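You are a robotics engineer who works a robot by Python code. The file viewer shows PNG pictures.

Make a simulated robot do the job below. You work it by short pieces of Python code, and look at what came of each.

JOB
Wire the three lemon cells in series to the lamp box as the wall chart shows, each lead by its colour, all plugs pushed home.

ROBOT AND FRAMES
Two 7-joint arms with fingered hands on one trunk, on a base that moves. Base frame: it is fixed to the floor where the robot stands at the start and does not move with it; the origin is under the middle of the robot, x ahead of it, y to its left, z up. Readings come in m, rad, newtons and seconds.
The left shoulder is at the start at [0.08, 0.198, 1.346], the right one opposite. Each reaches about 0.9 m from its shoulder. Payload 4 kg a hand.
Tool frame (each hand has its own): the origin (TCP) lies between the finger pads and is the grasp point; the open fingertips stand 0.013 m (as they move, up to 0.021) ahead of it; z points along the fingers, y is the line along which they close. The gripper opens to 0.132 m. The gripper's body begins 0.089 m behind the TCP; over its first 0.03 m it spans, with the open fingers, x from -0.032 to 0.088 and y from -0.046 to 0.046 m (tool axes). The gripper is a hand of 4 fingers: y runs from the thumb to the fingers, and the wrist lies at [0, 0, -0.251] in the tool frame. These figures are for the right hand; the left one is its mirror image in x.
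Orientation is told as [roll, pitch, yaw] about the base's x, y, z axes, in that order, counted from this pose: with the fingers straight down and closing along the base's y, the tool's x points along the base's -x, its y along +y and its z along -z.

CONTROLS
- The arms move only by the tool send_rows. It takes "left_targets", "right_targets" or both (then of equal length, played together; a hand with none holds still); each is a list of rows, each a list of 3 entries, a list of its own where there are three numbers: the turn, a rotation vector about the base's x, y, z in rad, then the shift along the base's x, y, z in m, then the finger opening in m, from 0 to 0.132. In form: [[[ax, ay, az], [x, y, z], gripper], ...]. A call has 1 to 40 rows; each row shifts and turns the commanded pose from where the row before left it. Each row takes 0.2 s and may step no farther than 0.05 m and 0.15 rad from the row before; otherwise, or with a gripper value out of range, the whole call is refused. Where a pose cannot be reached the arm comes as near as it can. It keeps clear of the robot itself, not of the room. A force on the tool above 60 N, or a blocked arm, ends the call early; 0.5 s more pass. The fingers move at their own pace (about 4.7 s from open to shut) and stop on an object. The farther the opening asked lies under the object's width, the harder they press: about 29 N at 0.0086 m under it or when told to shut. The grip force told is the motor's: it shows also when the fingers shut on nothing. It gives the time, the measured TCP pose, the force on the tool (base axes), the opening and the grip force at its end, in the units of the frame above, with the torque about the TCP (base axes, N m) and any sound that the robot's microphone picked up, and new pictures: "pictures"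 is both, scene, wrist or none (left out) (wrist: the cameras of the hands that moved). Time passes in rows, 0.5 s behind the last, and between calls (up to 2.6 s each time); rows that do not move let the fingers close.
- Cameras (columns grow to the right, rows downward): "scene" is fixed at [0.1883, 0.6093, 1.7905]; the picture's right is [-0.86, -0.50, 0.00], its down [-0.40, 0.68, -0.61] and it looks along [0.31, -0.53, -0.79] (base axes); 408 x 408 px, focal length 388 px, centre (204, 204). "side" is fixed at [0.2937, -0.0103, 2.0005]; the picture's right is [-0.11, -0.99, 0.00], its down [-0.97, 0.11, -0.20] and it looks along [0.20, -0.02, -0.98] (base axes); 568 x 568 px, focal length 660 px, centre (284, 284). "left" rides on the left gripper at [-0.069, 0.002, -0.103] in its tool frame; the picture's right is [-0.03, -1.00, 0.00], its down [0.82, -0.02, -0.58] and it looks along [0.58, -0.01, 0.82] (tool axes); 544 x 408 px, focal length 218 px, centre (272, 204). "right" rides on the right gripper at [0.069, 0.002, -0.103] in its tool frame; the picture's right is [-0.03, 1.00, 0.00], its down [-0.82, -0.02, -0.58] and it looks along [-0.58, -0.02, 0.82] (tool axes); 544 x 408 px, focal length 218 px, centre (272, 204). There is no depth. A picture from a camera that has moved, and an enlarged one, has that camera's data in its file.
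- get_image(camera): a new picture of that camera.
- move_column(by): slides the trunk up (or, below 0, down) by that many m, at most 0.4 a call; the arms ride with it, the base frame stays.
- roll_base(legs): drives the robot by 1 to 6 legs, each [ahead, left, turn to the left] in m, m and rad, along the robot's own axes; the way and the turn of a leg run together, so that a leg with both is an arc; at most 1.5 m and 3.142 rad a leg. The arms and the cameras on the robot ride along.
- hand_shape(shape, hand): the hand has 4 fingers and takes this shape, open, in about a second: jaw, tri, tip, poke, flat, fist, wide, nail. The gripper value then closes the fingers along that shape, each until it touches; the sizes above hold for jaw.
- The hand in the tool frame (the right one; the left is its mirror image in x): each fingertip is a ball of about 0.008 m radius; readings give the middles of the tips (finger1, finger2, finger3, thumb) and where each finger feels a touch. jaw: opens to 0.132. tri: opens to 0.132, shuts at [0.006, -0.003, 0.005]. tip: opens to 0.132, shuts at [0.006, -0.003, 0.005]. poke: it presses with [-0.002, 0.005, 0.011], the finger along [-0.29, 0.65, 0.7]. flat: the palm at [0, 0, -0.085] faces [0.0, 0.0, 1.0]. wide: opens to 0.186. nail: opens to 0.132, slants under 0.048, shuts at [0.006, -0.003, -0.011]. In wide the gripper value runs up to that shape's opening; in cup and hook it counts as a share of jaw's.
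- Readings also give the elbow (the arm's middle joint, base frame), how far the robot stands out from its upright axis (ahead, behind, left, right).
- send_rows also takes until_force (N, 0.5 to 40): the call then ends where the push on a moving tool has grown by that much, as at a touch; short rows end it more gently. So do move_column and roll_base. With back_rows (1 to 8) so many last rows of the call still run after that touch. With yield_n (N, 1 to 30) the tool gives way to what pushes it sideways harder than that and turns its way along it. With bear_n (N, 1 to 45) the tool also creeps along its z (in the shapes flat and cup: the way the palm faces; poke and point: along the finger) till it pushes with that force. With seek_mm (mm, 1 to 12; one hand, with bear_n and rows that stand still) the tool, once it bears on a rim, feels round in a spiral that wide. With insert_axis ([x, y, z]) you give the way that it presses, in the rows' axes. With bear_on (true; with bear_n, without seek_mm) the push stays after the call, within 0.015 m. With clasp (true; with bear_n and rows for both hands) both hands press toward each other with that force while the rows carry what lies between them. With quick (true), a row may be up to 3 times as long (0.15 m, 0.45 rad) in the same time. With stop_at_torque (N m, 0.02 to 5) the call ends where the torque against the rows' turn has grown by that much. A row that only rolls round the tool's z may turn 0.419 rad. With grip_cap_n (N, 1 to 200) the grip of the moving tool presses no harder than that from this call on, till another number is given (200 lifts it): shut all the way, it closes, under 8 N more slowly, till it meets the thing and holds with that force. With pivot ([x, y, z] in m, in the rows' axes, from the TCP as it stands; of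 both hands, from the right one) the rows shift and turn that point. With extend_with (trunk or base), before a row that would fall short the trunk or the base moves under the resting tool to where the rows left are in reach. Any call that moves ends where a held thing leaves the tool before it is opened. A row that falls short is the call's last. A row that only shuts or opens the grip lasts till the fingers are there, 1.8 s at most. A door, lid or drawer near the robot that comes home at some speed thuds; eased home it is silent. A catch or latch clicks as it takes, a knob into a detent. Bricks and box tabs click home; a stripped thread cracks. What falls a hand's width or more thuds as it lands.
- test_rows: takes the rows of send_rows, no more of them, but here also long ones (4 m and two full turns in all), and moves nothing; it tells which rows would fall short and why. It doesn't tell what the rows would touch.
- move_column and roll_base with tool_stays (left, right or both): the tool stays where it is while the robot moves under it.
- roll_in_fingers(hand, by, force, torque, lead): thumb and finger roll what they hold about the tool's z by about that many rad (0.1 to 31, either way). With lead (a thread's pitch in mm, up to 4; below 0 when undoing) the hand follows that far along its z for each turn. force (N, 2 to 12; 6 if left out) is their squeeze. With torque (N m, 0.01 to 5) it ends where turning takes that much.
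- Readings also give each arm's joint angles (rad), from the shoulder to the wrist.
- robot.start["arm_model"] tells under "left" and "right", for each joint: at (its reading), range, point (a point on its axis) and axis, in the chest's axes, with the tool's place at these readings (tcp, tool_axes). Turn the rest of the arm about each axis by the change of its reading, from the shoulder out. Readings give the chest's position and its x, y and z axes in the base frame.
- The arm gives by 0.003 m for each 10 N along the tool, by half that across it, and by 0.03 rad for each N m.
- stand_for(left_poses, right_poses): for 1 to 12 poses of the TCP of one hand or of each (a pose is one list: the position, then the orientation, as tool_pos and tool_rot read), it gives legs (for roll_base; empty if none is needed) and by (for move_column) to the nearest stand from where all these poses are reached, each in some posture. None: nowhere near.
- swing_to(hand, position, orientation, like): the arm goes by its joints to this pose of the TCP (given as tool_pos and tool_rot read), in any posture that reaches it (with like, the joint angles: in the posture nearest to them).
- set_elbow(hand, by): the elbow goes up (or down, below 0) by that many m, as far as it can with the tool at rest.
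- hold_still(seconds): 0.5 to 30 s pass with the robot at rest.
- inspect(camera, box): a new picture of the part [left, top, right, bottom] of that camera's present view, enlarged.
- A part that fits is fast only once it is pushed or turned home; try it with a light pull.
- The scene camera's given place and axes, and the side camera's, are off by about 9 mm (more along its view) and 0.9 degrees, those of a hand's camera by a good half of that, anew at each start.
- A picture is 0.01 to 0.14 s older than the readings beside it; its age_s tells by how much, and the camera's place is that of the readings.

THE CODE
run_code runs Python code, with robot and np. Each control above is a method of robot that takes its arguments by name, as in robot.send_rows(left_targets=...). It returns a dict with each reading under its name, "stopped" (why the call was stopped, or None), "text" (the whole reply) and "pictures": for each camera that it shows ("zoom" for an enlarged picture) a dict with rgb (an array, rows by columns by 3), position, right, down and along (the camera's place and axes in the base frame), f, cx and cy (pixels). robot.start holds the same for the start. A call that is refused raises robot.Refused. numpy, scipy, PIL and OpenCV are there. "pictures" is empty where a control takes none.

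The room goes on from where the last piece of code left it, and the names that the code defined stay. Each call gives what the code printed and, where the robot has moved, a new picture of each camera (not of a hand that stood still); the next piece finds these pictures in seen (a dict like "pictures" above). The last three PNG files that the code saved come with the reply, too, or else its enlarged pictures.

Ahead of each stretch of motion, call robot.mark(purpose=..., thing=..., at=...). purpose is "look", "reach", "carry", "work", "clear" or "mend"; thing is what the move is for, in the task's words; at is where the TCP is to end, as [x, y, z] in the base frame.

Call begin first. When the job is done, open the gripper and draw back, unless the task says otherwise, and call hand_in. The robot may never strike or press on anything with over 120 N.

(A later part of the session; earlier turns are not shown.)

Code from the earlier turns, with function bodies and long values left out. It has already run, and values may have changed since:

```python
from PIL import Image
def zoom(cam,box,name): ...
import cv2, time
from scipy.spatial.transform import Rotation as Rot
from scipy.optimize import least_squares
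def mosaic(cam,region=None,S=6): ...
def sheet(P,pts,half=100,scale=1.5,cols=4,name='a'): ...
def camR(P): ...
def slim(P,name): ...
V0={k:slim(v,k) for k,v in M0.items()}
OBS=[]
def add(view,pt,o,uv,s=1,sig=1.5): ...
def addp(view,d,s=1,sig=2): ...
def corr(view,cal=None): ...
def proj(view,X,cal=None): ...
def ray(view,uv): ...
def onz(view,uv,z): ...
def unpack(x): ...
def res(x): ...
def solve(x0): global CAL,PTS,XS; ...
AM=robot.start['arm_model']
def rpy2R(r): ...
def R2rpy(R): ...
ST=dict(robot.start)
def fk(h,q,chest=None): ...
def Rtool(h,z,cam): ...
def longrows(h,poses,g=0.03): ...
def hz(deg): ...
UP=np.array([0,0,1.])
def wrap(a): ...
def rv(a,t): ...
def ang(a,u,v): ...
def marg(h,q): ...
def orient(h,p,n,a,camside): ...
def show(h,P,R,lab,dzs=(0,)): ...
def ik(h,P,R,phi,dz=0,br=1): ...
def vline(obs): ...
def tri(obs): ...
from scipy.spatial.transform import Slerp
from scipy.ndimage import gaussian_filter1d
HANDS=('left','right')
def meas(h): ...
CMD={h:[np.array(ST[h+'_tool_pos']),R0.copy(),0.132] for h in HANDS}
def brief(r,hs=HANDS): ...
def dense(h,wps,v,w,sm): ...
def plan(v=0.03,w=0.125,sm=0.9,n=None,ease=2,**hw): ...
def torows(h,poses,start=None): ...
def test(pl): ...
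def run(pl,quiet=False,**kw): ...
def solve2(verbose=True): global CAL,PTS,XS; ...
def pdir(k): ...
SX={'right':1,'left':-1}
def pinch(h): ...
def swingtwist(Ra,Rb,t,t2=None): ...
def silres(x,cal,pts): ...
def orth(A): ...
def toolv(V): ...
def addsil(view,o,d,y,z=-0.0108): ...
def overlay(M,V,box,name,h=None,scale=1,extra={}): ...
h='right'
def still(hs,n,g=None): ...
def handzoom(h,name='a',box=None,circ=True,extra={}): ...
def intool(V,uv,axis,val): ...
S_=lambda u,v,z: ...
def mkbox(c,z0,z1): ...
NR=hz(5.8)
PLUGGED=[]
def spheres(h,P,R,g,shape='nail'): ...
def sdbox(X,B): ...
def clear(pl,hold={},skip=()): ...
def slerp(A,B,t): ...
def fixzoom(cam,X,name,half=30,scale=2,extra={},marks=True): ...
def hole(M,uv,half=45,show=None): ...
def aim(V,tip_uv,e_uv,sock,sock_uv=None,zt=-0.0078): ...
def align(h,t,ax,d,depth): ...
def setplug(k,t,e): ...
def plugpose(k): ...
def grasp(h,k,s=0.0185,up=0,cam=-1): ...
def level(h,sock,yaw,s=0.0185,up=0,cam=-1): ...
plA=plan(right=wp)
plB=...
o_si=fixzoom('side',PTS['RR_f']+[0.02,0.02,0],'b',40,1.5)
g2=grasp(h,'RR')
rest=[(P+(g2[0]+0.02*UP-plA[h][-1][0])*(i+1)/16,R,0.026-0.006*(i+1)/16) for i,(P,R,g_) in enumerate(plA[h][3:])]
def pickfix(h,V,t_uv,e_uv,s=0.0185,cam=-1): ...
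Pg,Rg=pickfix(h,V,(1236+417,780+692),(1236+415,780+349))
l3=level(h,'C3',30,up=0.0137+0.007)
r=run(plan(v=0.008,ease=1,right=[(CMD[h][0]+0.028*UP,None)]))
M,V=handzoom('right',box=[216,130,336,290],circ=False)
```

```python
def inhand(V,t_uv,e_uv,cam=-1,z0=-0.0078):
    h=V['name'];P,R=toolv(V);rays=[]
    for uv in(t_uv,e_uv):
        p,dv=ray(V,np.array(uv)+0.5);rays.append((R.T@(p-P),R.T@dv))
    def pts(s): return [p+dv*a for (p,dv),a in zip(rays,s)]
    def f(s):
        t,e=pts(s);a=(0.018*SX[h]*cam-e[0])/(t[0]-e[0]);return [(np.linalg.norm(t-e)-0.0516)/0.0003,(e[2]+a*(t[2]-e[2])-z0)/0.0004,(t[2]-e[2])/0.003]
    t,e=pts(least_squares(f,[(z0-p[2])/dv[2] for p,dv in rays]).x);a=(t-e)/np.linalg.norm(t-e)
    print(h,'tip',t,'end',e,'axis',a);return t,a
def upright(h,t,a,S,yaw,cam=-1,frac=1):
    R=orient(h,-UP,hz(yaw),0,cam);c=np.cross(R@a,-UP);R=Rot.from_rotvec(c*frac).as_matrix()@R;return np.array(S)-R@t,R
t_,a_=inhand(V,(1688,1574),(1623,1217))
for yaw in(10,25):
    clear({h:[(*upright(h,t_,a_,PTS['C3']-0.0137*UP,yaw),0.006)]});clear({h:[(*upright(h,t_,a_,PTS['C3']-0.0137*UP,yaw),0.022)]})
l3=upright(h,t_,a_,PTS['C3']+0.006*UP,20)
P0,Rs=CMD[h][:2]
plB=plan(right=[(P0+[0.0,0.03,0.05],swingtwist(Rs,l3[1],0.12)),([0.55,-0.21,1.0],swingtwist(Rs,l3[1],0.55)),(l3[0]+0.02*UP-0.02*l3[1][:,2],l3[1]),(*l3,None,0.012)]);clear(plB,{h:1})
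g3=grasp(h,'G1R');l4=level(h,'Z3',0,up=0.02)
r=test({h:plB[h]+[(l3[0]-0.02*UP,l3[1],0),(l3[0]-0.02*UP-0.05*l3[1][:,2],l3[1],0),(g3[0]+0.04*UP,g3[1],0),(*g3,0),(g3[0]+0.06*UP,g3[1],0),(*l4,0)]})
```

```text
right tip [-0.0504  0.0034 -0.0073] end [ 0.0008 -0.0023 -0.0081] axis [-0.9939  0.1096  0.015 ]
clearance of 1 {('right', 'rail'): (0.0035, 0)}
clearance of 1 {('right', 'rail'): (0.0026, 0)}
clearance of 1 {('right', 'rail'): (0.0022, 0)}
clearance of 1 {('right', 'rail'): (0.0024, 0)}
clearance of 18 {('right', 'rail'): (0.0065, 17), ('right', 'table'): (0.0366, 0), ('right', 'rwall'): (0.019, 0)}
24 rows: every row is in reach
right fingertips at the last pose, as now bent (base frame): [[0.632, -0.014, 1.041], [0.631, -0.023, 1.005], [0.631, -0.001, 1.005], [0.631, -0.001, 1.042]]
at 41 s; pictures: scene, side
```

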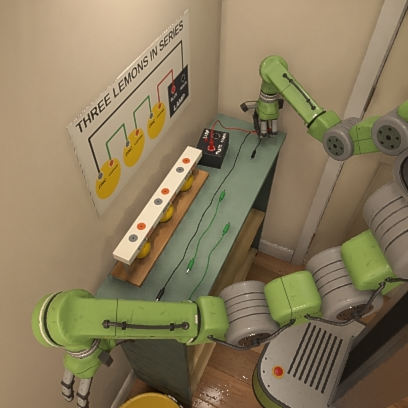

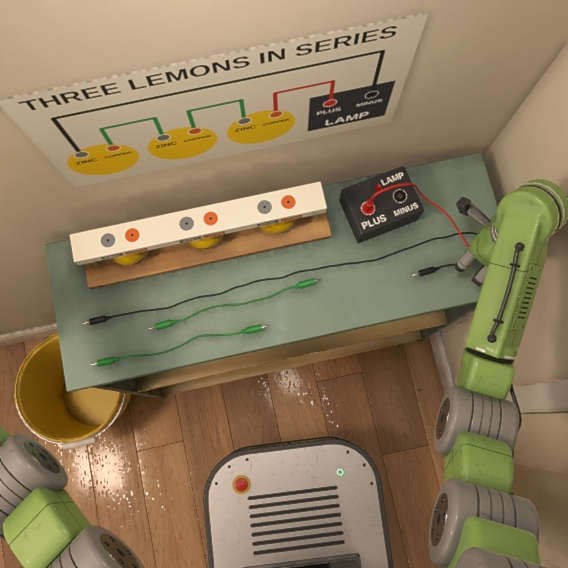

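```python
plB=plan(right=[(P0+[0.0,0.03,0.06],swingtwist(Rs,l3[1],0.12)),([0.555,-0.21,1.03],swingtwist(Rs,l3[1],0.55)),(l3[0]+0.022*UP-0.02*l3[1][:,2],l3[1]),(*l3,None,0.012)]);clear(plB,{h:1})
r=run(plB)
M,V=handzoom('right',box=[216,150,336,310],circ=False)
o_sc=fixzoom('scene',PTS['C3']+0.03*UP,'b',20,3);o_si=fixzoom('side',PTS['C3']+0.03*UP,'c',30,2)
```

```text
clearance of 19 {('right', 'rail'): (0.0065, 18), ('right', 'table'): (0.0369, 0), ('right', 'rwall'): (0.0183, 0)}
t 46.1 stopped: None trunk [-0.756, 0.084]
  right pos [0.6476, -0.0505, 1.0211] rot [-1.377, 1.461, 2.112] F [-0.9, -0.1, 0.0] T [0.01, 0.03, -0.01] open 0.0009 gF 13.6
    q [-0.182, -0.054, 0.061, 1.738, 0.796, -0.293, 1.045] tips [[0.0175, 0.0023, -0.0103], [-0.0177, 0.0111, -0.0094], [-0.0182, -0.0106, -0.0099], [0.0187, -0.0124, -0.0099]]
    meas-cmd [-0.0005  0.0007 -0.0023] [-0.0038  0.0051 -0.0013]
  >> right_touch: [-, [-0.0192, 0.0061, -0.0083], [-0.0179, -0.006, -0.0078], -]
  >> right joints allow a turn about the tool's z of: [3.84, -4.014]
scene origin 990 798 scale 3
side origin 1548 990 scale 2
at 46 s; pictures: scene, right, side, a.png, b.png, c.png
```

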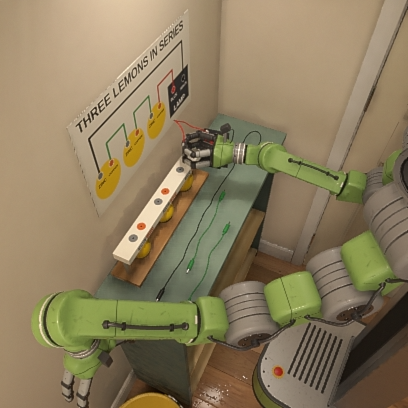

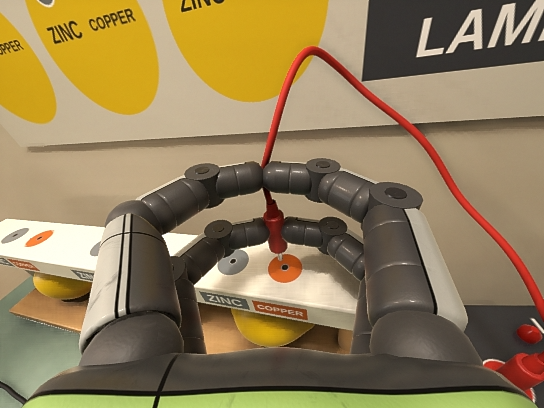

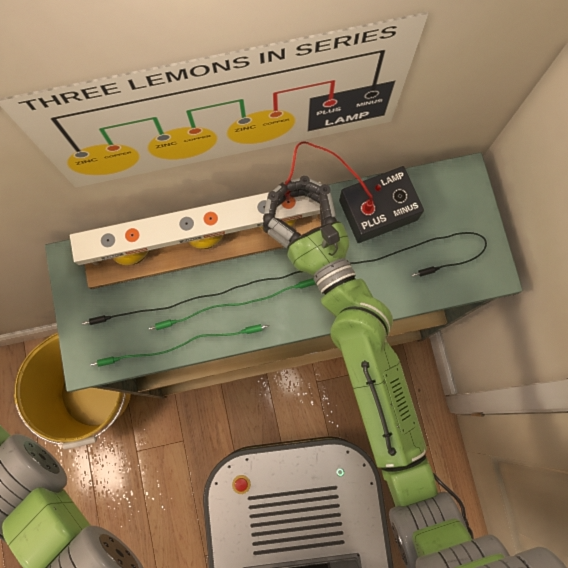

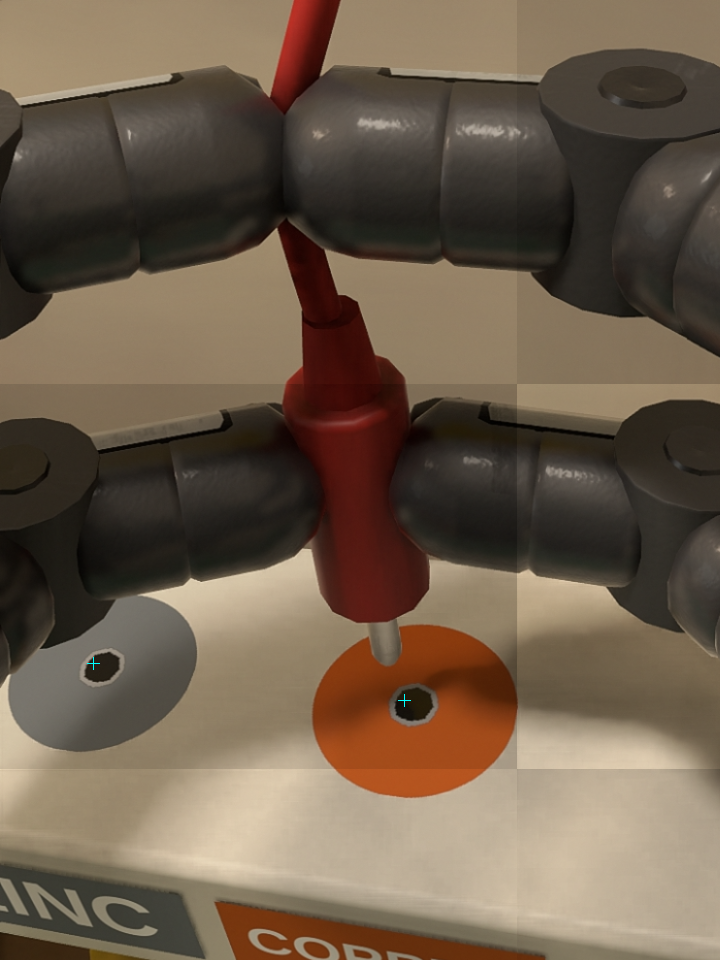

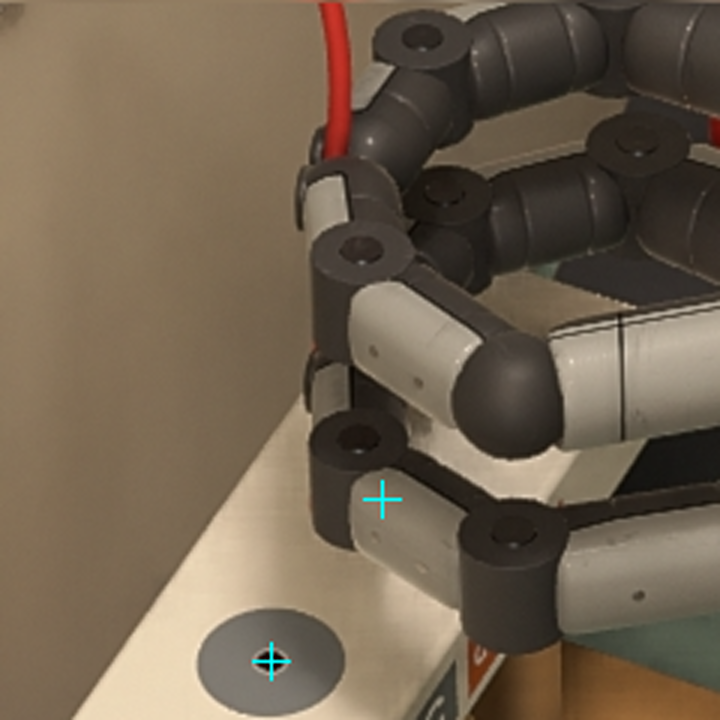

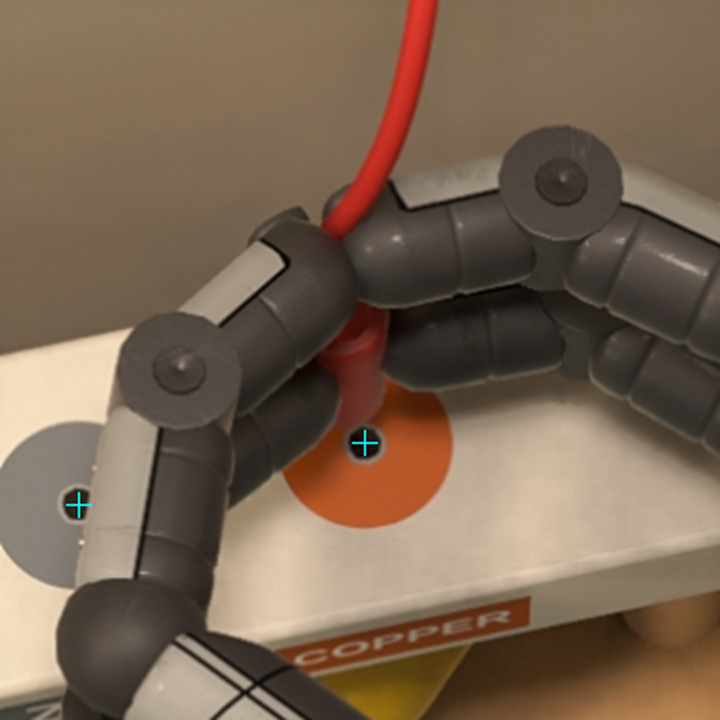

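```python
from scipy.ndimage import map_coordinates
def ringfit(M,V,uv,z,rad=0.012,name=None):
    C=onz(V,np.array(uv)+0.5,z);im=M['rgb'].astype(float);p0=corr(V)[0]
    th=np.linspace(0,2*np.pi,120,endpoint=False);rr=np.linspace(0.88,1.12,61)*rad;E=[]
    for a in th:
        q=proj(V,C+rr[:,None]*np.array([np.cos(a),np.sin(a),0]))-0.5
        pr=np.stack([map_coordinates(im[...,c],[q[:,1],q[:,0]],order=1) for c in range(3)],1)
        gr=np.linalg.norm(gaussian_filter1d(pr,1.2,axis=0,order=1),axis=1);i=np.argmax(gr[3:-3])+3;w=gr[i-2:i+3];E.append((q[i-2:i+3]*w[:,None]).sum(0)/w.sum()+0.5)
    X=np.array([onz(V,e,z) for e in E])
    s=least_squares(lambda x:(np.linalg.norm(X[:,:2]-x[:2],axis=1)-x[2])/0.00006,[C[0],C[1],np.median(np.linalg.norm(X-C,axis=1))],loss='cauchy',x_scale=0.001)
    Cc=np.array([s.x[0],s.x[1],z]);S=p0+(Cc-p0)*rad/s.x[2]
    print('ring r',s.x[2].round(5),'inliers',(np.abs(s.fun)<2).sum(),'plane',Cc,'by size',S,'hole',C);return Cc,S
V4=V;uv3=hole(M,(1296+413,900+705));uvz=hole(M,(1296+102,900+667))
add(V4,'C3',(0,0),uv3,1,1.5);add(V4,'Z3',(0,0),uvz,1,1.5)
Cc,S=ringfit(M,V,uv3,XS[25]);Cz,Sz=ringfit(M,V,uvz,XS[25]);print(np.linalg.norm(Cc-Cz))
t_,a_=inhand(V,(1684,1564),(1626,1211),z0=-0.0066)
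P,R=toolv(V);print('tip->socket',Cc-P-R@t_,S-P-R@t_,'axis',R@a_,'cam-cmd',P-CMD[h][0])
```

```text
hole [  24   20   46   41 1232] [1709.8385 1601.2817]
hole [ 29  31  33  29 719] [1398.0598 1566.9694]
ring r 0.01198 inliers 110 plane [ 0.6393 -0.0532  0.967 ] by size [ 0.6395 -0.0531  0.9668] hole [ 0.6399 -0.0531  0.967 ]
ring r 0.01197 inliers 83 plane [ 0.6353 -0.0136  0.967 ] by size [ 0.6355 -0.0134  0.9667] hole [ 0.6355 -0.0135  0.967 ]
0.03979825335638505
right tip [-0.0505  0.003  -0.0058] end [ 0.0008 -0.002  -0.0071] axis [-0.995   0.0963  0.0254]
tip->socket [-0.002  -0.0033 -0.0041] [-0.0018 -0.0032 -0.0044] axis [-0.001   0.0128 -0.9999] cam-cmd [ 0.0005  0.0012 -0.0018]
at 46 s; pictures: none, as the robot has not moved
```

```python
OBS[-2]=(V4,'C3',proj(V4,Cc),1.5)
def drawplug(cam,tips,X,name,half=10,scale=6):
    u,v=(proj(V0[cam],X)/6).astype(int);box=[int(u-half),int(v-half),int(u+half),int(v+half)]
    Mx=mosaic(cam,box);o=6*np.array(box[:2]);im=cv2.resize(Mx['rgb'][o[1]:o[1]+12*half,o[0]:o[0]+12*half],None,fx=scale,fy=scale,interpolation=cv2.INTER_CUBIC)
    im=np.clip(255*(im/255.)**0.7,0,255).astype(np.uint8)
    for (T,a),col in zip(tips,[(0,255,255),(255,255,0),(255,0,255)]):
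        b=np.cross(a,[1,0,0.01]);b/=np.linalg.norm(b);c=np.cross(a,b)
        for s_,rd in((0.0137,0.006),(0.0417,0.006),(0,0.0002)):
            for th in np.linspace(0,2*np.pi,24,endpoint=False):
                q=(proj(V0[cam],T-a*s_+rd*(b*np.cos(th)+c*np.sin(th)))-o)*scale;cv2.circle(im,(int(q[0]),int(q[1])),1,col,-1)
    Image.fromarray(im).save(name+'.png')
t2,a2=inhand(V,(1684,1564),(1626,1211),z0=-0.0082)
Pt=P+PTS['C3']-S
drawplug('side',[(Pt+R@t_,R@a_),(Pt+R@t2,R@a2)],PTS['C3']+0.025*UP,'a')
```

```text
right tip [-0.0492  0.0029 -0.0069] end [ 0.0021 -0.002  -0.009 ] axis [-0.9947  0.0948  0.0406]
at 46 s; pictures: a.png
```

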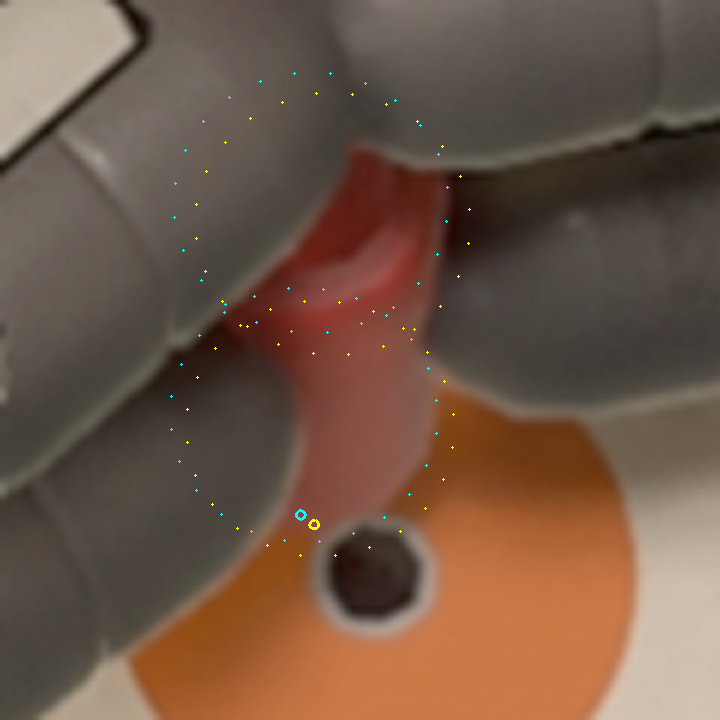

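```python
Ph,Rh=align(h,t_,R@a_,S-P-R@t_,0)
robot.mark(purpose='work',thing='red lead plug into the third copper socket',at=(Ph-0.015*UP).tolist())
r=run(plan(v=0.0018,ease=0,sm=0.3,right=[(Ph+0.0025*UP,Rh),(Ph-0.003*UP,Rh)]),until_force=4)
M,V=handzoom('right',box=[236,180,316,300],circ=False)
```

```text
t 47.8 stopped: None trunk [-0.756, 0.084]
  right pos [0.646, -0.0534, 1.0152] rot [-1.374, 1.469, 2.114] F [0.4, 0.4, -0.2] T [0.0, -0.03, -0.01] open 0.0006 gF 14.3
    q [-0.173, -0.051, 0.031, 1.742, 0.876, -0.281, 0.949] tips [[0.0175, 0.0023, -0.0103], [-0.0177, 0.0111, -0.0094], [-0.0182, -0.0106, -0.0099], [0.0187, -0.0124, -0.0099]]
    meas-cmd [-0.0002  0.0003 -0.0008] [ 0.0019  0.0023 -0.0023]
  >> right_touch: [-, [-0.0186, 0.0059, -0.0077], [-0.017, -0.0055, -0.0087], -]
  >> right joints allow a turn about the tool's z of: [3.84, -3.84]
at 48 s; pictures: scene, right, side, a.png
```

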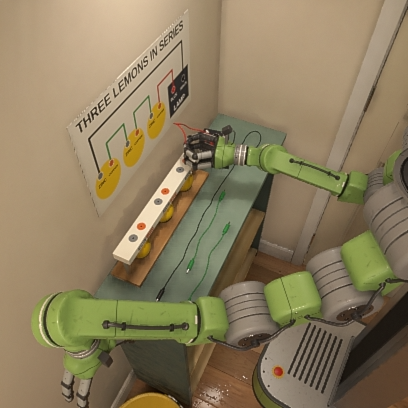

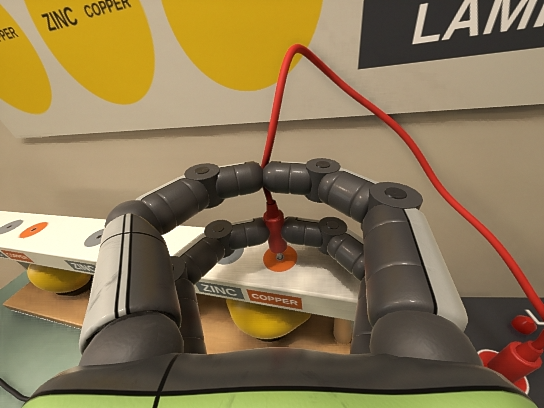

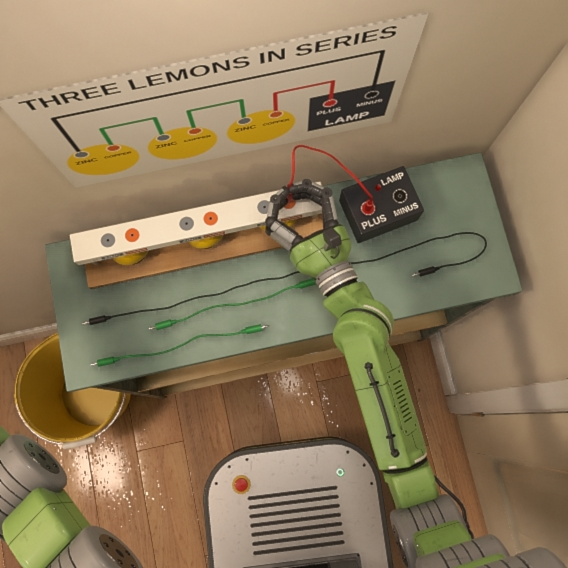

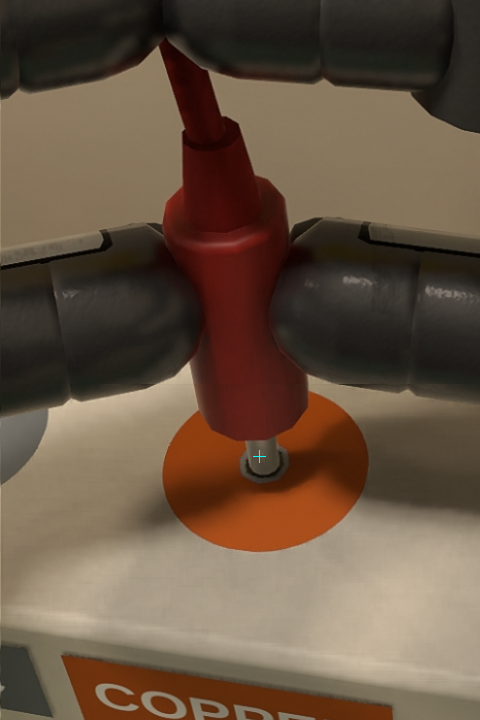

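```python
def press(h,Ph,Rh,depth=0.0195,f=17):
    pl_=plan(v=0.002,ease=0,**{h:[(Ph-depth*UP,Rh)]});pl_[h]+=[pl_[h][-1]]*2
    return run(pl_,until_force=f,grip_cap_n=22)
r=press(h,Ph,Rh)
M,V=handzoom('right',box=[236,180,316,300],circ=False)
```

```text
t 50.2 stopped: None trunk [-0.756, 0.084]
  right pos [0.6451, -0.0534, 1.004] rot [-1.422, 1.471, 2.063] F [0.9, -0.2, 9.1] T [-0.01, 0.04, -0.05] open 0.0002 gF 22.1
    q [-0.171, -0.021, -0.024, 1.726, 1.025, -0.248, 0.78] tips [[0.0182, 0.0009, -0.0099], [-0.0179, 0.0102, -0.01], [-0.0182, -0.0106, -0.0099], [0.0187, -0.0124, -0.0099]]
    meas-cmd [-0.0011  0.0003  0.0045] [ 0.0026 -0.0029 -0.0056]
  >> left_mean force: [0.56, 0.49, -0.03]
  >> right_mean force: [0.7, 0.25, 8.76]
  >> right_touch: [-, [-0.02, 0.0059, -0.0068], [-0.0164, -0.0055, -0.0079], -]
  >> right joints allow a turn about the tool's z of: [3.84, -3.665]
  >> heard: snap
at 50 s; pictures: scene, right, side, a.png
```

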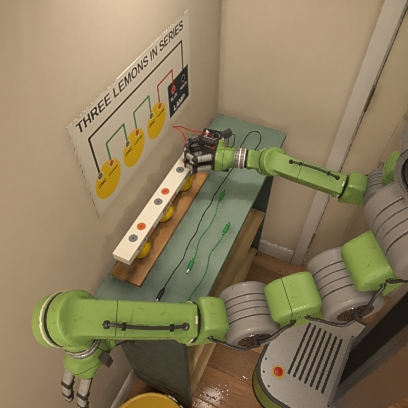

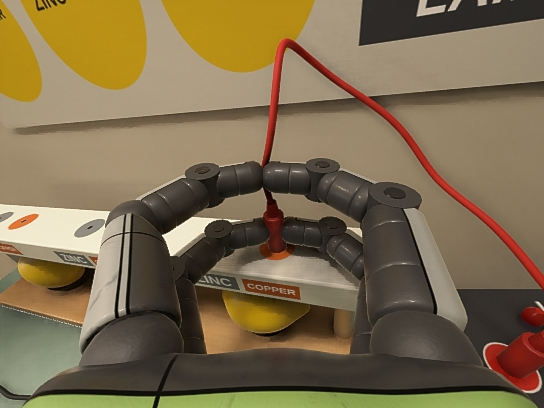

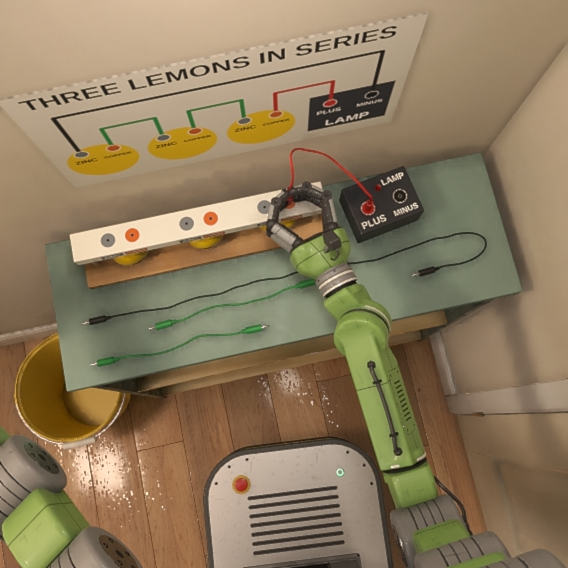

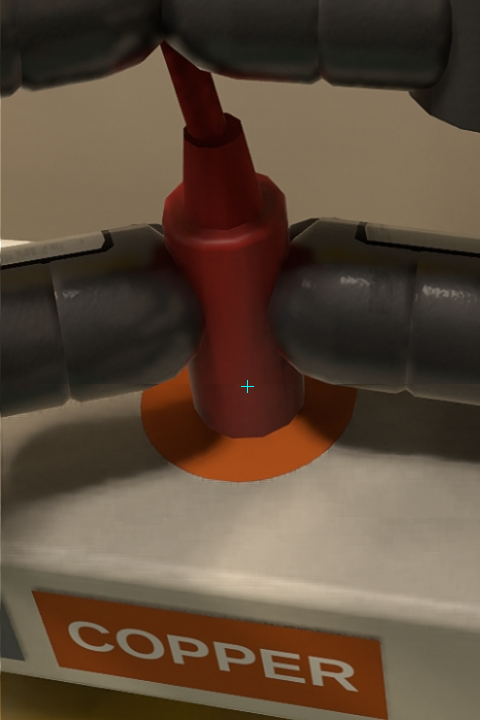

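```python
def pull(hs,target=2.5):
    pl_={}
    for h in hs:
        F=ST.get(h+'_mean force',ST[h+'_force'])[2];P,R,g=CMD[h];d=(F+target)/2000
        pl_[h]=[(P+UP*d*0.5,R,g)]+[(P+UP*d,R,g)]*2
    return run(pl_)
r=pull([h])
M,V=handzoom('right',box=[236,180,316,300],circ=False)
solve2()
gl=grasp('left','G2L');gr=grasp('right','G2R')
def twirl(N=47,Wm=(0.35,0.40,1.14),phim=12):
    q0=np.array(ST['left_joint angles']);Pe=gl[0]+0.02*UP;q1=ik('left',Pe,gl[1],np.radians(15),0,-1)
    W0=CMD['left'][0]+0.2513*UP;W1=Pe+0.2513*UP;out=[]
    ts=np.linspace(0,1,301)
    for t in ts:
        b=np.array([(1-t)*(1-2*t),4*t*(1-t),t*(2*t-1)]);Wc=b@np.array([W0,Wm,W1]);phi=np.radians(b@[27,phim,15])
        Rd=Rtool('left',[1,0,-1],UP);q=ik('left',Wc+0.2513*Rd[:,2],Rd,phi);q[4:]=q0[4:]*(1-t)+q1[4:]*t
        R=orth(fk('left',q)[1]);out.append((Wc,R))
    e0=Rot.from_matrix(CMD['left'][1]@out[0][1].T).as_rotvec();e1=Rot.from_matrix(gl[1]@out[-1][1].T).as_rotvec()
    Rs=Rot.from_matrix([Rot.from_rotvec(e0*(1-t)+e1*t).as_matrix()@o[1] for t,o in zip(ts,out)]);Ws=np.array([o[0] for o in out])
    s=np.r_[0,np.cumsum((Rs[1:]*Rs[:-1].inv()).magnitude())];print('turn',s[-1],q1)
    sp=np.minimum(1,np.minimum(np.arange(1,N+1),np.arange(N,0,-1))/2);tt=np.clip(np.interp(np.cumsum(sp)/sp.sum()*s[-1],s,ts),0,1);res_=[]
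    for i,t in enumerate(tt):
        R=Slerp(ts,Rs)(t).as_matrix();Wc=np.array([np.interp(t,ts,Ws[:,j]) for j in range(3)]);res_.append((Wc+0.2513*R[:,2],R,round(max(0.023,0.132-0.0045*(i+1)),4)))
    return res_
tw=twirl(48);rows=torows('left',tw);print(max(np.linalg.norm(a[0]) for a in rows),max(np.linalg.norm(a[1]) for a in rows));print(np.array([a[0] for a in tw])[::4]);clear({'left':tw})
ll=level('left','C1',-28,up=0.02)
r=test({'left':tw[1::2]+[(*gl,0.023),(gl[0]+0.05*UP,gl[1],0.023),((gl[0]+ll[0])/2+0.03*UP,swingtwist(gl[1],ll[1],0.5),0.023),(*ll,0.023)]})
```

```text
t 51.1 stopped: None trunk [-0.756, 0.084]
  right pos [0.6451, -0.0532, 1.0043] rot [-1.354, 1.47, 2.133] F [1.7, -0.2, -1.8] T [0.0, -0.05, 0.01] open 0.0002 gF 22.3
    q [-0.173, -0.033, -0.005, 1.73, 0.976, -0.258, 0.833] tips [[0.0182, 0.0009, -0.0099], [-0.0183, 0.0112, -0.01], [-0.0182, -0.0106, -0.0099], [0.0187, -0.0124, -0.0099]]
    meas-cmd [-0.0011  0.0005 -0.0009] [ 0.      0.0035 -0.0032]
  >> right_touch: [-, [-0.0203, 0.0057, -0.0075], [-0.0169, -0.0059, -0.0079], -]
  >> right joints allow a turn about the tool's z of: [3.84, -3.84]
cost 33.83588218771598 276 z [0.8549 0.9667 0.9087 0.0137 0.0377] [0.0007 0.0006 0.0007 0.0002 0.0002]
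side [-0.0002  0.0012 -0.0017 -0.0012 -0.0043  0.0076] [0.0029 0.0033 0.0021 0.0029 0.0025 0.0019]
scene [-0.0018  0.0038 -0.0102  0.0013 -0.0017 -0.0072] [0.0028 0.0023 0.0026 0.0019 0.0024 0.0024]
right [-0.0012  0.0012 -0.0038 -0.0037 -0.0048  0.0068] [0.0003 0.0004 0.0006 0.0022 0.0018 0.0019]
left [ 0.0046 -0.0057 -0.0041  0.0023  0.0022 -0.0058] [0.0018 0.0017 0.002  0.0042 0.0042 0.0041]
KL [0.5005 0.316  0.8549] 96.7 [0.0009 0.001 ]
G1L [0.477  0.201  0.8549] 99.7 [0.0007 0.0008]
G2L [0.4257 0.3063 0.8549] 96.0 [0.0009 0.001 ]
G2R [0.4542 0.0165 0.8549] -84.0 [0.0005 0.0005]
G1R [ 0.5252 -0.0862  0.8549] -80.7 [0.0006 0.0004]
RL [ 0.4636 -0.0323  0.8549] 96.5 [0.0005 0.0004]
KR [ 0.517  -0.267   0.8549] 96.4 [0.0007 0.0005]
RR [ 0.5085 -0.4011  0.8549] -83.5 [0.0009 0.0008]
Z1 [0.6101 0.2466 0.9667] [0.0007 0.0009]
C1 [0.6141 0.2067 0.9667] [0.0007 0.0008]
Z2 [0.623  0.117  0.9667] [0.0006 0.0007]
C2 [0.6269 0.0771 0.9667] [0.0006 0.0006]
Z3 [ 0.6359 -0.0127  0.9667] [0.0006 0.0005]
C3 [ 0.6398 -0.0525  0.9667] [0.0006 0.0004]
P [ 0.6314 -0.1905  0.9087] [0.0007 0.0004]
M [ 0.6469 -0.2486  0.9087] [0.0008 0.0005]
turn 7.288209279799453 [ 0.2043 -0.4385  1.0173  1.252   0.853  -2.3169  0.7521]
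0.1550668663030644 0.032939812375535345
[[0.4568 0.5393 0.9814]
 [0.3647 0.6132 0.993 ]
 [0.3206 0.6697 1.0461]
 [0.3297 0.696  1.1141]
 [0.3832 0.6842 1.1718]
 [0.4614 0.6322 1.2006]
 [0.5389 0.5457 1.1911]
 [0.5914 0.4397 1.1448]
 [0.6039 0.3365 1.0724]
 [0.5761 0.2594 0.9909]
 [0.5211 0.2256 0.919 ]
 [0.4603 0.24   0.8743]]
clearance of 48 {('left', 'rail'): (0.0143, 36), ('left', 'table'): (0.0187, 45)}
28 rows: every row is in reach
left fingertips at the last pose, as now bent (base frame): [[0.659, 0.265, 1.044], [0.659, 0.265, 1.008], [0.589, 0.134, 1.008], [0.589, 0.134, 1.044]]
at 51 s; pictures: scene, right, side, a.png
```

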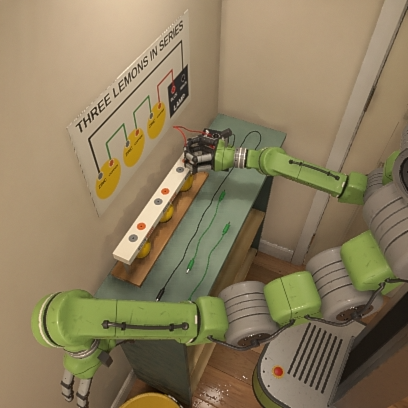

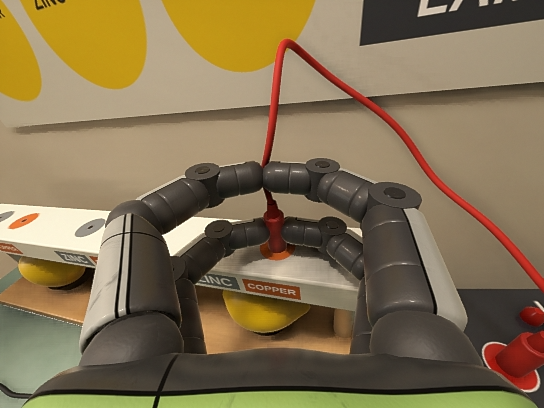

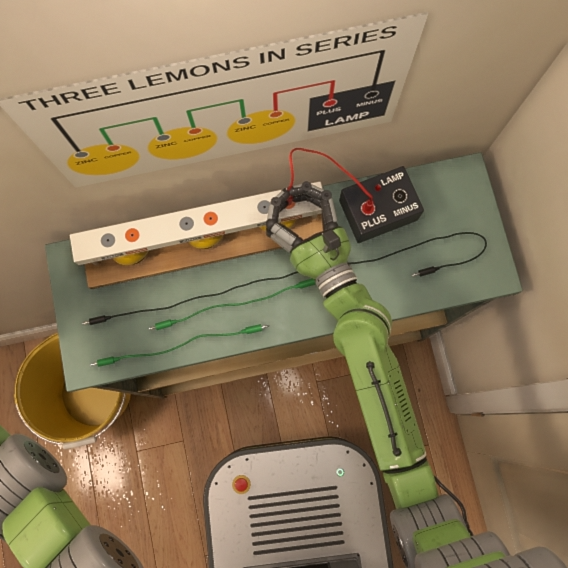

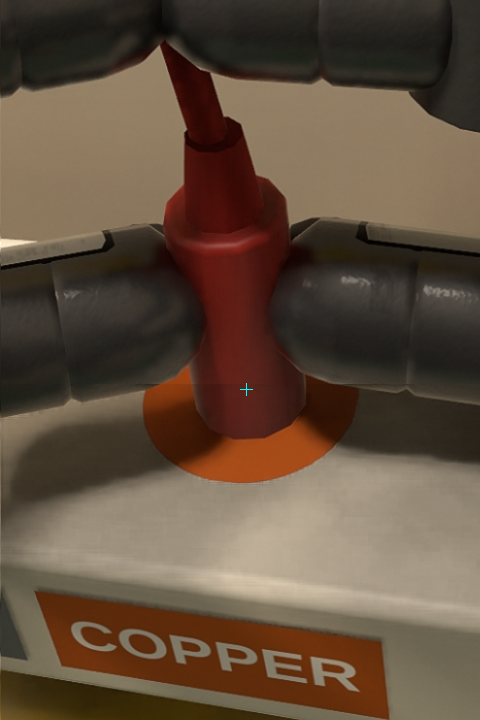

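```python
def rod(a,t):
    K=np.array([[0,-a[2],a[1]],[a[2],0,-a[0]],[-a[1],a[0],0]]);return np.eye(3)+np.sin(t)[:,None,None]*K+(1-np.cos(t))[:,None,None]*(K@K)
def fkv(h,Q):
    m=AM[h];n=len(Q);R=np.tile(np.eye(3),(n,1,1));t=np.zeros((n,3))
    for i in range(7):
        p=np.array(m['point'][i]);a=np.array(m['axis'][i]);a/=np.linalg.norm(a);Ri=rod(a,Q[:,i]-m['at'][i])
        t=np.einsum('nij,nj->ni',R,p-Ri@p)+t;R=R@Ri
    C=orth(np.array(ST['chest axes']).T);c=np.array(ST['chest position'])
    return (R@np.array(m['tcp'])+t)@C.T+c, C@R@orth(np.array(m['tool_axes']).T)
q0=np.array(ST['left_joint angles']);Pe=gl[0]+0.02*UP;q1=ik('left',Pe,gl[1],np.radians(15),0,-1);K=20
rg=np.array(AM['left']['range']);lo=rg[:,0]+0.12;hi=rg[:,1]-0.12;lo[2]=0.15;hi[4]=2.3;hi[5]=2.84
Qi=np.linspace(q0,q1,K+1)[1:-1]
def cost(x):
    Q=np.vstack([q0,x.reshape(-1,7),q1]);P,R=fkv('left',Q)
    dR=Rot.from_matrix(R[1:]@R[:-1].transpose(0,2,1)).as_rotvec()
    zmin=np.interp(np.arange(K+1),[0,K-6,K],[0.97,0.97,0.86])
    return np.r_[(np.diff(P,axis=0)*7).ravel(),dR.ravel(),(np.diff(Q,axis=0)*[.6,.6,.4,.4,.3,.3,.3]).ravel(),30*np.maximum(0,P[:,0]-0.52),30*np.maximum(0,zmin-P[:,2]),0.5*(Q[:,4]-1.7)*np.exp(-(Q[:,5]/0.5)**2)]
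s=least_squares(cost,np.clip(Qi,lo+1e-3,hi-1e-3).ravel(),bounds=(np.tile(lo,K-1),np.tile(hi,K-1)),max_nfev=80)
Q=np.vstack([q0,s.x.reshape(-1,7),q1]);print(Q.round(2)[::2])
from scipy.interpolate import CubicSpline
ts=np.linspace(0,1,301);Pq,Rq=fkv('left',CubicSpline(np.linspace(0,1,K+1),Q)(ts))
Pq=Pq+np.outer(1-ts,CMD['left'][0]-Pq[0])+np.outer(ts,Pe-Pq[-1])
e0=Rot.from_matrix(CMD['left'][1]@Rq[0].T).as_rotvec();e1=Rot.from_matrix(gl[1]@Rq[-1].T).as_rotvec()
Rq=Rot.from_rotvec(np.outer(1-ts,e0)+np.outer(ts,e1))*Rot.from_matrix(Rq)
sl=np.r_[0,np.cumsum((Rq[1:]*Rq[:-1].inv()).magnitude())];print('turn',sl[-1],'way',np.linalg.norm(np.diff(Pq,axis=0),axis=1).sum());print(Pq[::30])
N=int(np.ceil(sl[-1]/0.147))+1
sp=np.minimum(1,np.minimum(np.arange(1,N+1),np.arange(N,0,-1))/2);tt=np.clip(np.interp(np.cumsum(sp)/sp.sum()*sl[-1],sl,ts),0,1)
tw=[(np.array([np.interp(t,ts,Pq[:,j]) for j in range(3)]),Slerp(ts,Rq)(t).as_matrix(),round(max(0.023,0.132-0.0045*(i+1)),4)) for i,t in enumerate(tt)]
clear({'left':tw})
r=test({'left':tw[::-1][::2][::-1]+[(*gl,0.023),(gl[0]+0.05*UP,gl[1],0.023),((gl[0]+ll[0])/2+0.03*UP,swingtwist(gl[1],ll[1],0.5),0.023),(*ll,0.023)]})
```

```text
[[ 0.7   0.39  0.6   1.07  1.87  2.83  2.74]
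 [ 0.44  0.23  0.64  1.16  1.61  2.52  2.47]
 [ 0.22  0.03  0.57  1.31  1.49  2.09  2.31]
 [ 0.12 -0.21  0.47  1.5   1.46  1.56  2.17]
 [ 0.19 -0.44  0.38  1.67  1.49  0.9   2.01]
 [ 0.45 -0.58  0.36  1.76  1.64  0.1   1.71]
 [ 0.74 -0.63  0.46  1.71  1.64 -0.68  1.51]
 [ 0.89 -0.6   0.66  1.63  1.58 -1.37  1.4 ]
 [ 0.8  -0.53  0.84  1.5   1.46 -1.86  1.22]
 [ 0.55 -0.48  0.97  1.38  1.22 -2.17  1.01]
 [ 0.2  -0.44  1.02  1.25  0.85 -2.32  0.75]]
turn 7.387858922244256 way 0.32519896793139835
[[0.4708 0.5297 0.9841]
 [0.4736 0.5136 0.9798]
 [0.4766 0.4957 0.9792]
 [0.4809 0.4754 0.9796]
 [0.4853 0.4502 0.9802]
 [0.4881 0.4177 0.9793]
 [0.4872 0.3811 0.9747]
 [0.4805 0.3473 0.9694]
 [0.4664 0.3179 0.934 ]
 [0.4487 0.2927 0.8991]
 [0.4295 0.27   0.8667]]
clearance of 52 {('left', 'table'): (0.0204, 51)}
30 rows: every row is in reach
left fingertips at the last pose, as now bent (base frame): [[0.659, 0.265, 1.044], [0.659, 0.265, 1.008], [0.59, 0.134, 1.008], [0.59, 0.134, 1.044]]
at 51 s; pictures: scene, side
```

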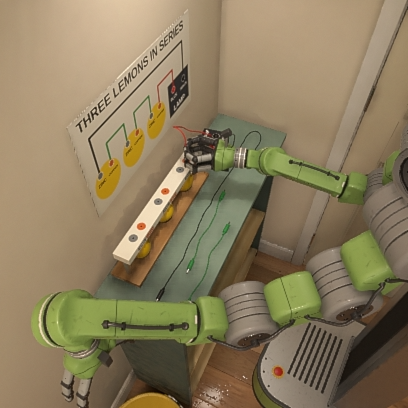

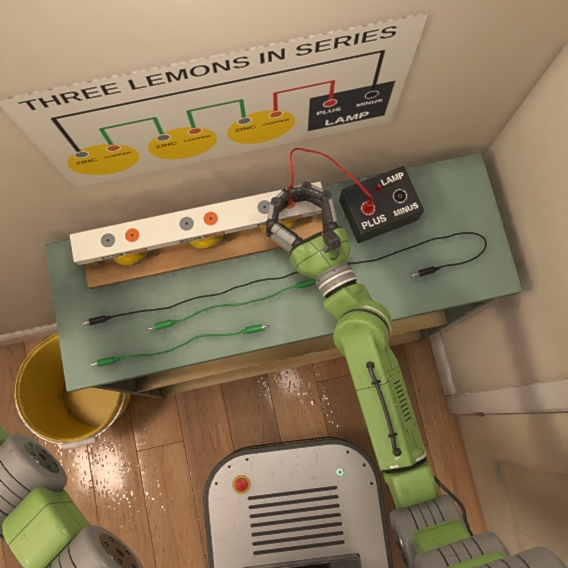

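```python
def release(hs,g=0.024,back=0.03):
    pl_={}
    for h in hs:
        P,R,g0=CMD[h];Pn=P+UP*(min(ST[h+'_force'][2],0)/2000-0.0003)
        pl_[h]=[(Pn,R,g0),(Pn,R,g)]+[(Pn-R[:,2]*back*f+0.004*f*UP,R,g) for f in(0.35,1)]
    return run(pl_)
h='right'
robot.mark(purpose='clear',thing='red plug in the third copper socket',at=(CMD[h][0]-0.03*CMD[h][1][:,2]).tolist())
r=release([h]);PLUGGED[:]=['P','C3']
robot.mark(purpose='reach',thing='front green lead, both plugs',at=gl[0].tolist())
r=robot.hand_shape(shape='nail',hand='left');ST.update(r)
M,V=handzoom('right',box=[206,150,346,300],circ=False)
P0,Rs=CMD[h][:2]
plR=plan(n=len(tw),ease=3,right=[(P0*0.6+gr[0]*0.4+0.045*UP,swingtwist(Rs,gr[1],0.35)),(gr[0]+0.045*UP,gr[1]),(gr[0]+0.02*UP,gr[1],0.023,0.015)])
both={'left':tw,'right':plR[h]};clear(both)
def carry2(gl,gr,ll,lr,lift=0.035):
    save={h:list(CMD[h]) for h in HANDS};w={}
    for h,g,l in(('left',gl,ll),('right',gr,lr)):
        CMD[h]=[g[0],g[1],0.0];A=g[0]+lift*UP;B=l[0]+0.02*UP-0.015*NR
        w[h]=[(A,g[1],None,0.012)] if lift else []
        w[h]+=[(A*(1-t)+B*t+0.03*np.sin(np.pi*t)*UP,swingtwist(g[1],l[1],t)) for t in(0.25,0.5,0.75,1)]+[(*l,None,0.012)]
    pl_=plan(**w)
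    for h in HANDS: CMD[h]=save[h]
    d=[np.linalg.norm(a[0]+a[1]@[-0.018,0,-0.008]-b[0]-b[1]@[0.018,0,-0.008]) for a,b in zip(pl_['left'],pl_['right'])];print('cord span',np.round(d,3))
    return pl_
ll=level('left','C1',-30,up=0.0137+0.006);lr=level('right','Z2',42,up=0.0137+0.006)
plC=carry2(gl,gr,ll,lr);clear(plC,{'left':1,'right':1})
clear({'left':[(*ll,0.024)],'right':[(*lr,0.024)]})
r=test({h:both[h][::-1][::2][::-1]+[((gl if h=='left' else gr)+(0.023,))]+plC[h][::-1][::2][::-1] for h in HANDS})
```

```text
t 53.2 stopped: None trunk [-0.756, 0.084]
  right pos [0.6159, -0.0653, 1.0082] rot [-1.359, 1.471, 2.127] F [0.1, -1.1, -0.8] T [-0.02, 0.01, 0.0] open 0.0253 gF 0.1
    q [-0.155, -0.127, 0.01, 1.822, 0.976, -0.284, 0.85] tips [[0.0175, 0.02, -0.0116], [-0.0179, 0.0197, -0.011], [-0.0177, -0.0191, -0.0111], [0.0175, -0.0205, -0.0109]]
    meas-cmd [-0.0021 -0.0013 -0.0003] [-0.0006  0.0025 -0.0043]
  >> right joints allow a turn about the tool's z of: [3.84, -3.84]
clearance of 52 {('left', 'table'): (0.0204, 51), ('right', 'rail'): (0.0142, 0), ('right', 'table'): (0.0204, 51), ('right', 'C3'): (0.0268, 0), 'hands': (0.0283, 51)}
cord span [0.182 0.182 0.182 0.179 0.174 0.166 0.159 0.152 0.145 0.139 0.132 0.127 0.121 0.116 0.11  0.105 0.1   0.095 0.092 0.091 0.09  0.09 ]
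clearance of 22 {('left', 'rail'): (0.0055, 21), ('left', 'table'): (0.0044, 0), ('right', 'rail'): (0.0055, 21), ('right', 'table'): (0.0044, 0), 'hands': (0.0264, 21)}
clearance of 1 {('left', 'rail'): (0.026, 0), ('left', 'wall'): (0.0478, 0), ('right', 'rail'): (0.026, 0), ('right', 'wall'): (0.0477, 0), 'hands': (0.0133, 0)}
38 rows: every row is in reach
left fingertips at the last pose, as now bent (base frame): [[0.661, 0.263, 1.043], [0.661, 0.263, 1.007], [0.587, 0.135, 1.007], [0.587, 0.135, 1.043]]
right fingertips at the last pose, as now bent (base frame): [[0.632, 0.1, 1.041], [0.632, 0.1, 1.005], [0.606, 0.13, 1.005], [0.605, 0.13, 1.041]]
at 54 s; pictures: scene, right, side, a.png
```

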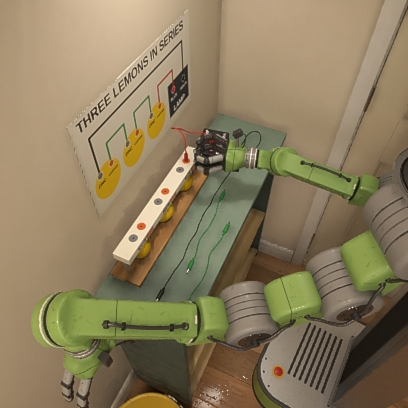

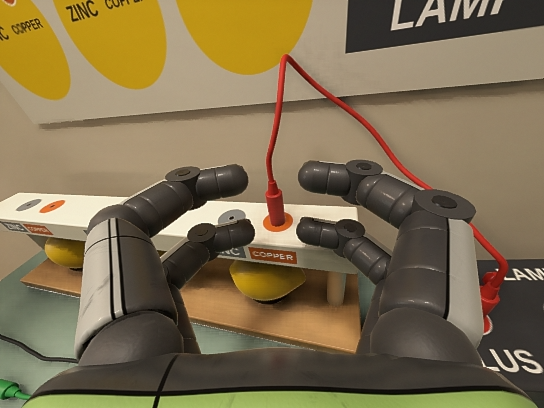

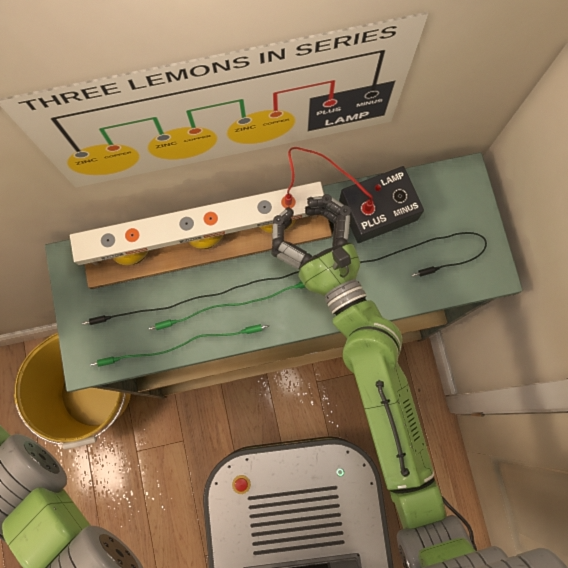

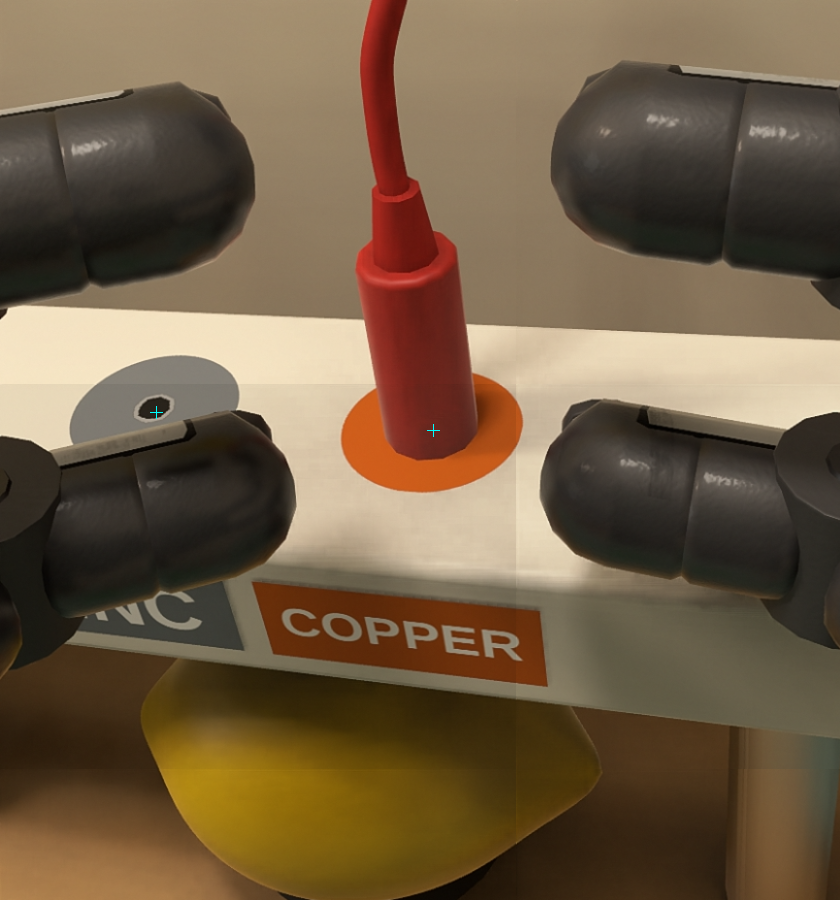

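```python
r=run({h:both[h][:38] for h in HANDS})
ok=not r['stopped'] and r['left_joint angles'][5]<-1 and np.linalg.norm(meas('left')[0]-CMD['left'][0])<0.008
if ok:
    r=run({h:both[h][38:] for h in HANDS})
    Ml,Vl=handzoom('left','a',box=[198,140,338,280]);Mr,Vr=handzoom('right','b',box=[206,140,346,280])
```

```text
t 62.8 stopped: None trunk [-0.756, 0.084]
  left pos [0.4762, 0.3343, 0.9594] rot [-0.86, -0.883, 0.642] F [-0.1, 0.3, 0.4] T [0.0, 0.0, 0.03] open 0.0226 gF 0.1
    q [0.873, -0.284, 0.199, 1.939, 1.55, -1.649, 1.463] tips [[-0.0177, 0.02, -0.0114], [0.0181, 0.0206, -0.011], [0.0177, -0.0195, -0.011], [-0.018, -0.0203, -0.0117]]
    meas-cmd [ 0.0005 -0.0012  0.0028] [-0.0004  0.0004 -0.0019]
  right pos [0.4766, 0.0336, 0.9179] rot [0.197, 0.21, -1.68] F [-0.1, 0.9, 0.4] T [-0.02, -0.04, 0.0] open 0.0253 gF 0.0
    q [-0.497, 0.021, 0.393, 1.682, 0.885, -2.278, 1.475] tips [[0.0175, 0.02, -0.0116], [-0.0179, 0.0197, -0.011], [-0.0177, -0.0191, -0.0111], [0.0175, -0.0205, -0.0109]]
    meas-cmd [-0.0019  0.0004 -0.0009] [-0.0017  0.0028  0.0024]
  >> left joints allow a turn about the tool's z of: [4.363, -1.571]
  >> right joints allow a turn about the tool's z of: [1.571, -4.538]
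t 66.1 stopped: None trunk [-0.756, 0.084]
  left pos [0.4294, 0.2683, 0.8685] rot [-0.004, -0.003, -1.469] F [-0.6, -0.1, -0.3] T [0.02, -0.01, 0.01] open 0.0226 gF 0.1
    q [0.199, -0.065, 0.309, 1.778, 1.175, -2.728, 1.077] tips [[-0.0177, 0.02, -0.0114], [0.0181, 0.0206, -0.011], [0.0177, -0.0195, -0.011], [-0.018, -0.0203, -0.0117]]
    meas-cmd [-0.0001 -0.0017  0.0018] [-0.0034  0.0037 -0.0024]
  right pos [0.4495, 0.0532, 0.864] rot [-0.001, -0.006, -1.468] F [0.7, 1.3, 0.3] T [-0.01, 0.02, 0.0] open 0.0244 gF 0.0
    q [-0.599, 0.164, 0.377, 1.361, 0.944, -2.452, 1.443] tips [[0.0175, 0.02, -0.0116], [-0.0179, 0.0197, -0.011], [-0.0177, -0.0191, -0.0111], [0.0179, -0.0199, -0.0109]]
    meas-cmd [-0.0009  0.0004 -0.0027] [-0.0061  0.0004 -0.0014]
  >> left joints allow a turn about the tool's z of: [4.014, -2.094]
  >> right joints allow a turn about the tool's z of: [1.571, -4.363]
at 66 s; pictures: scene, right, left, side, a.png, b.png
```

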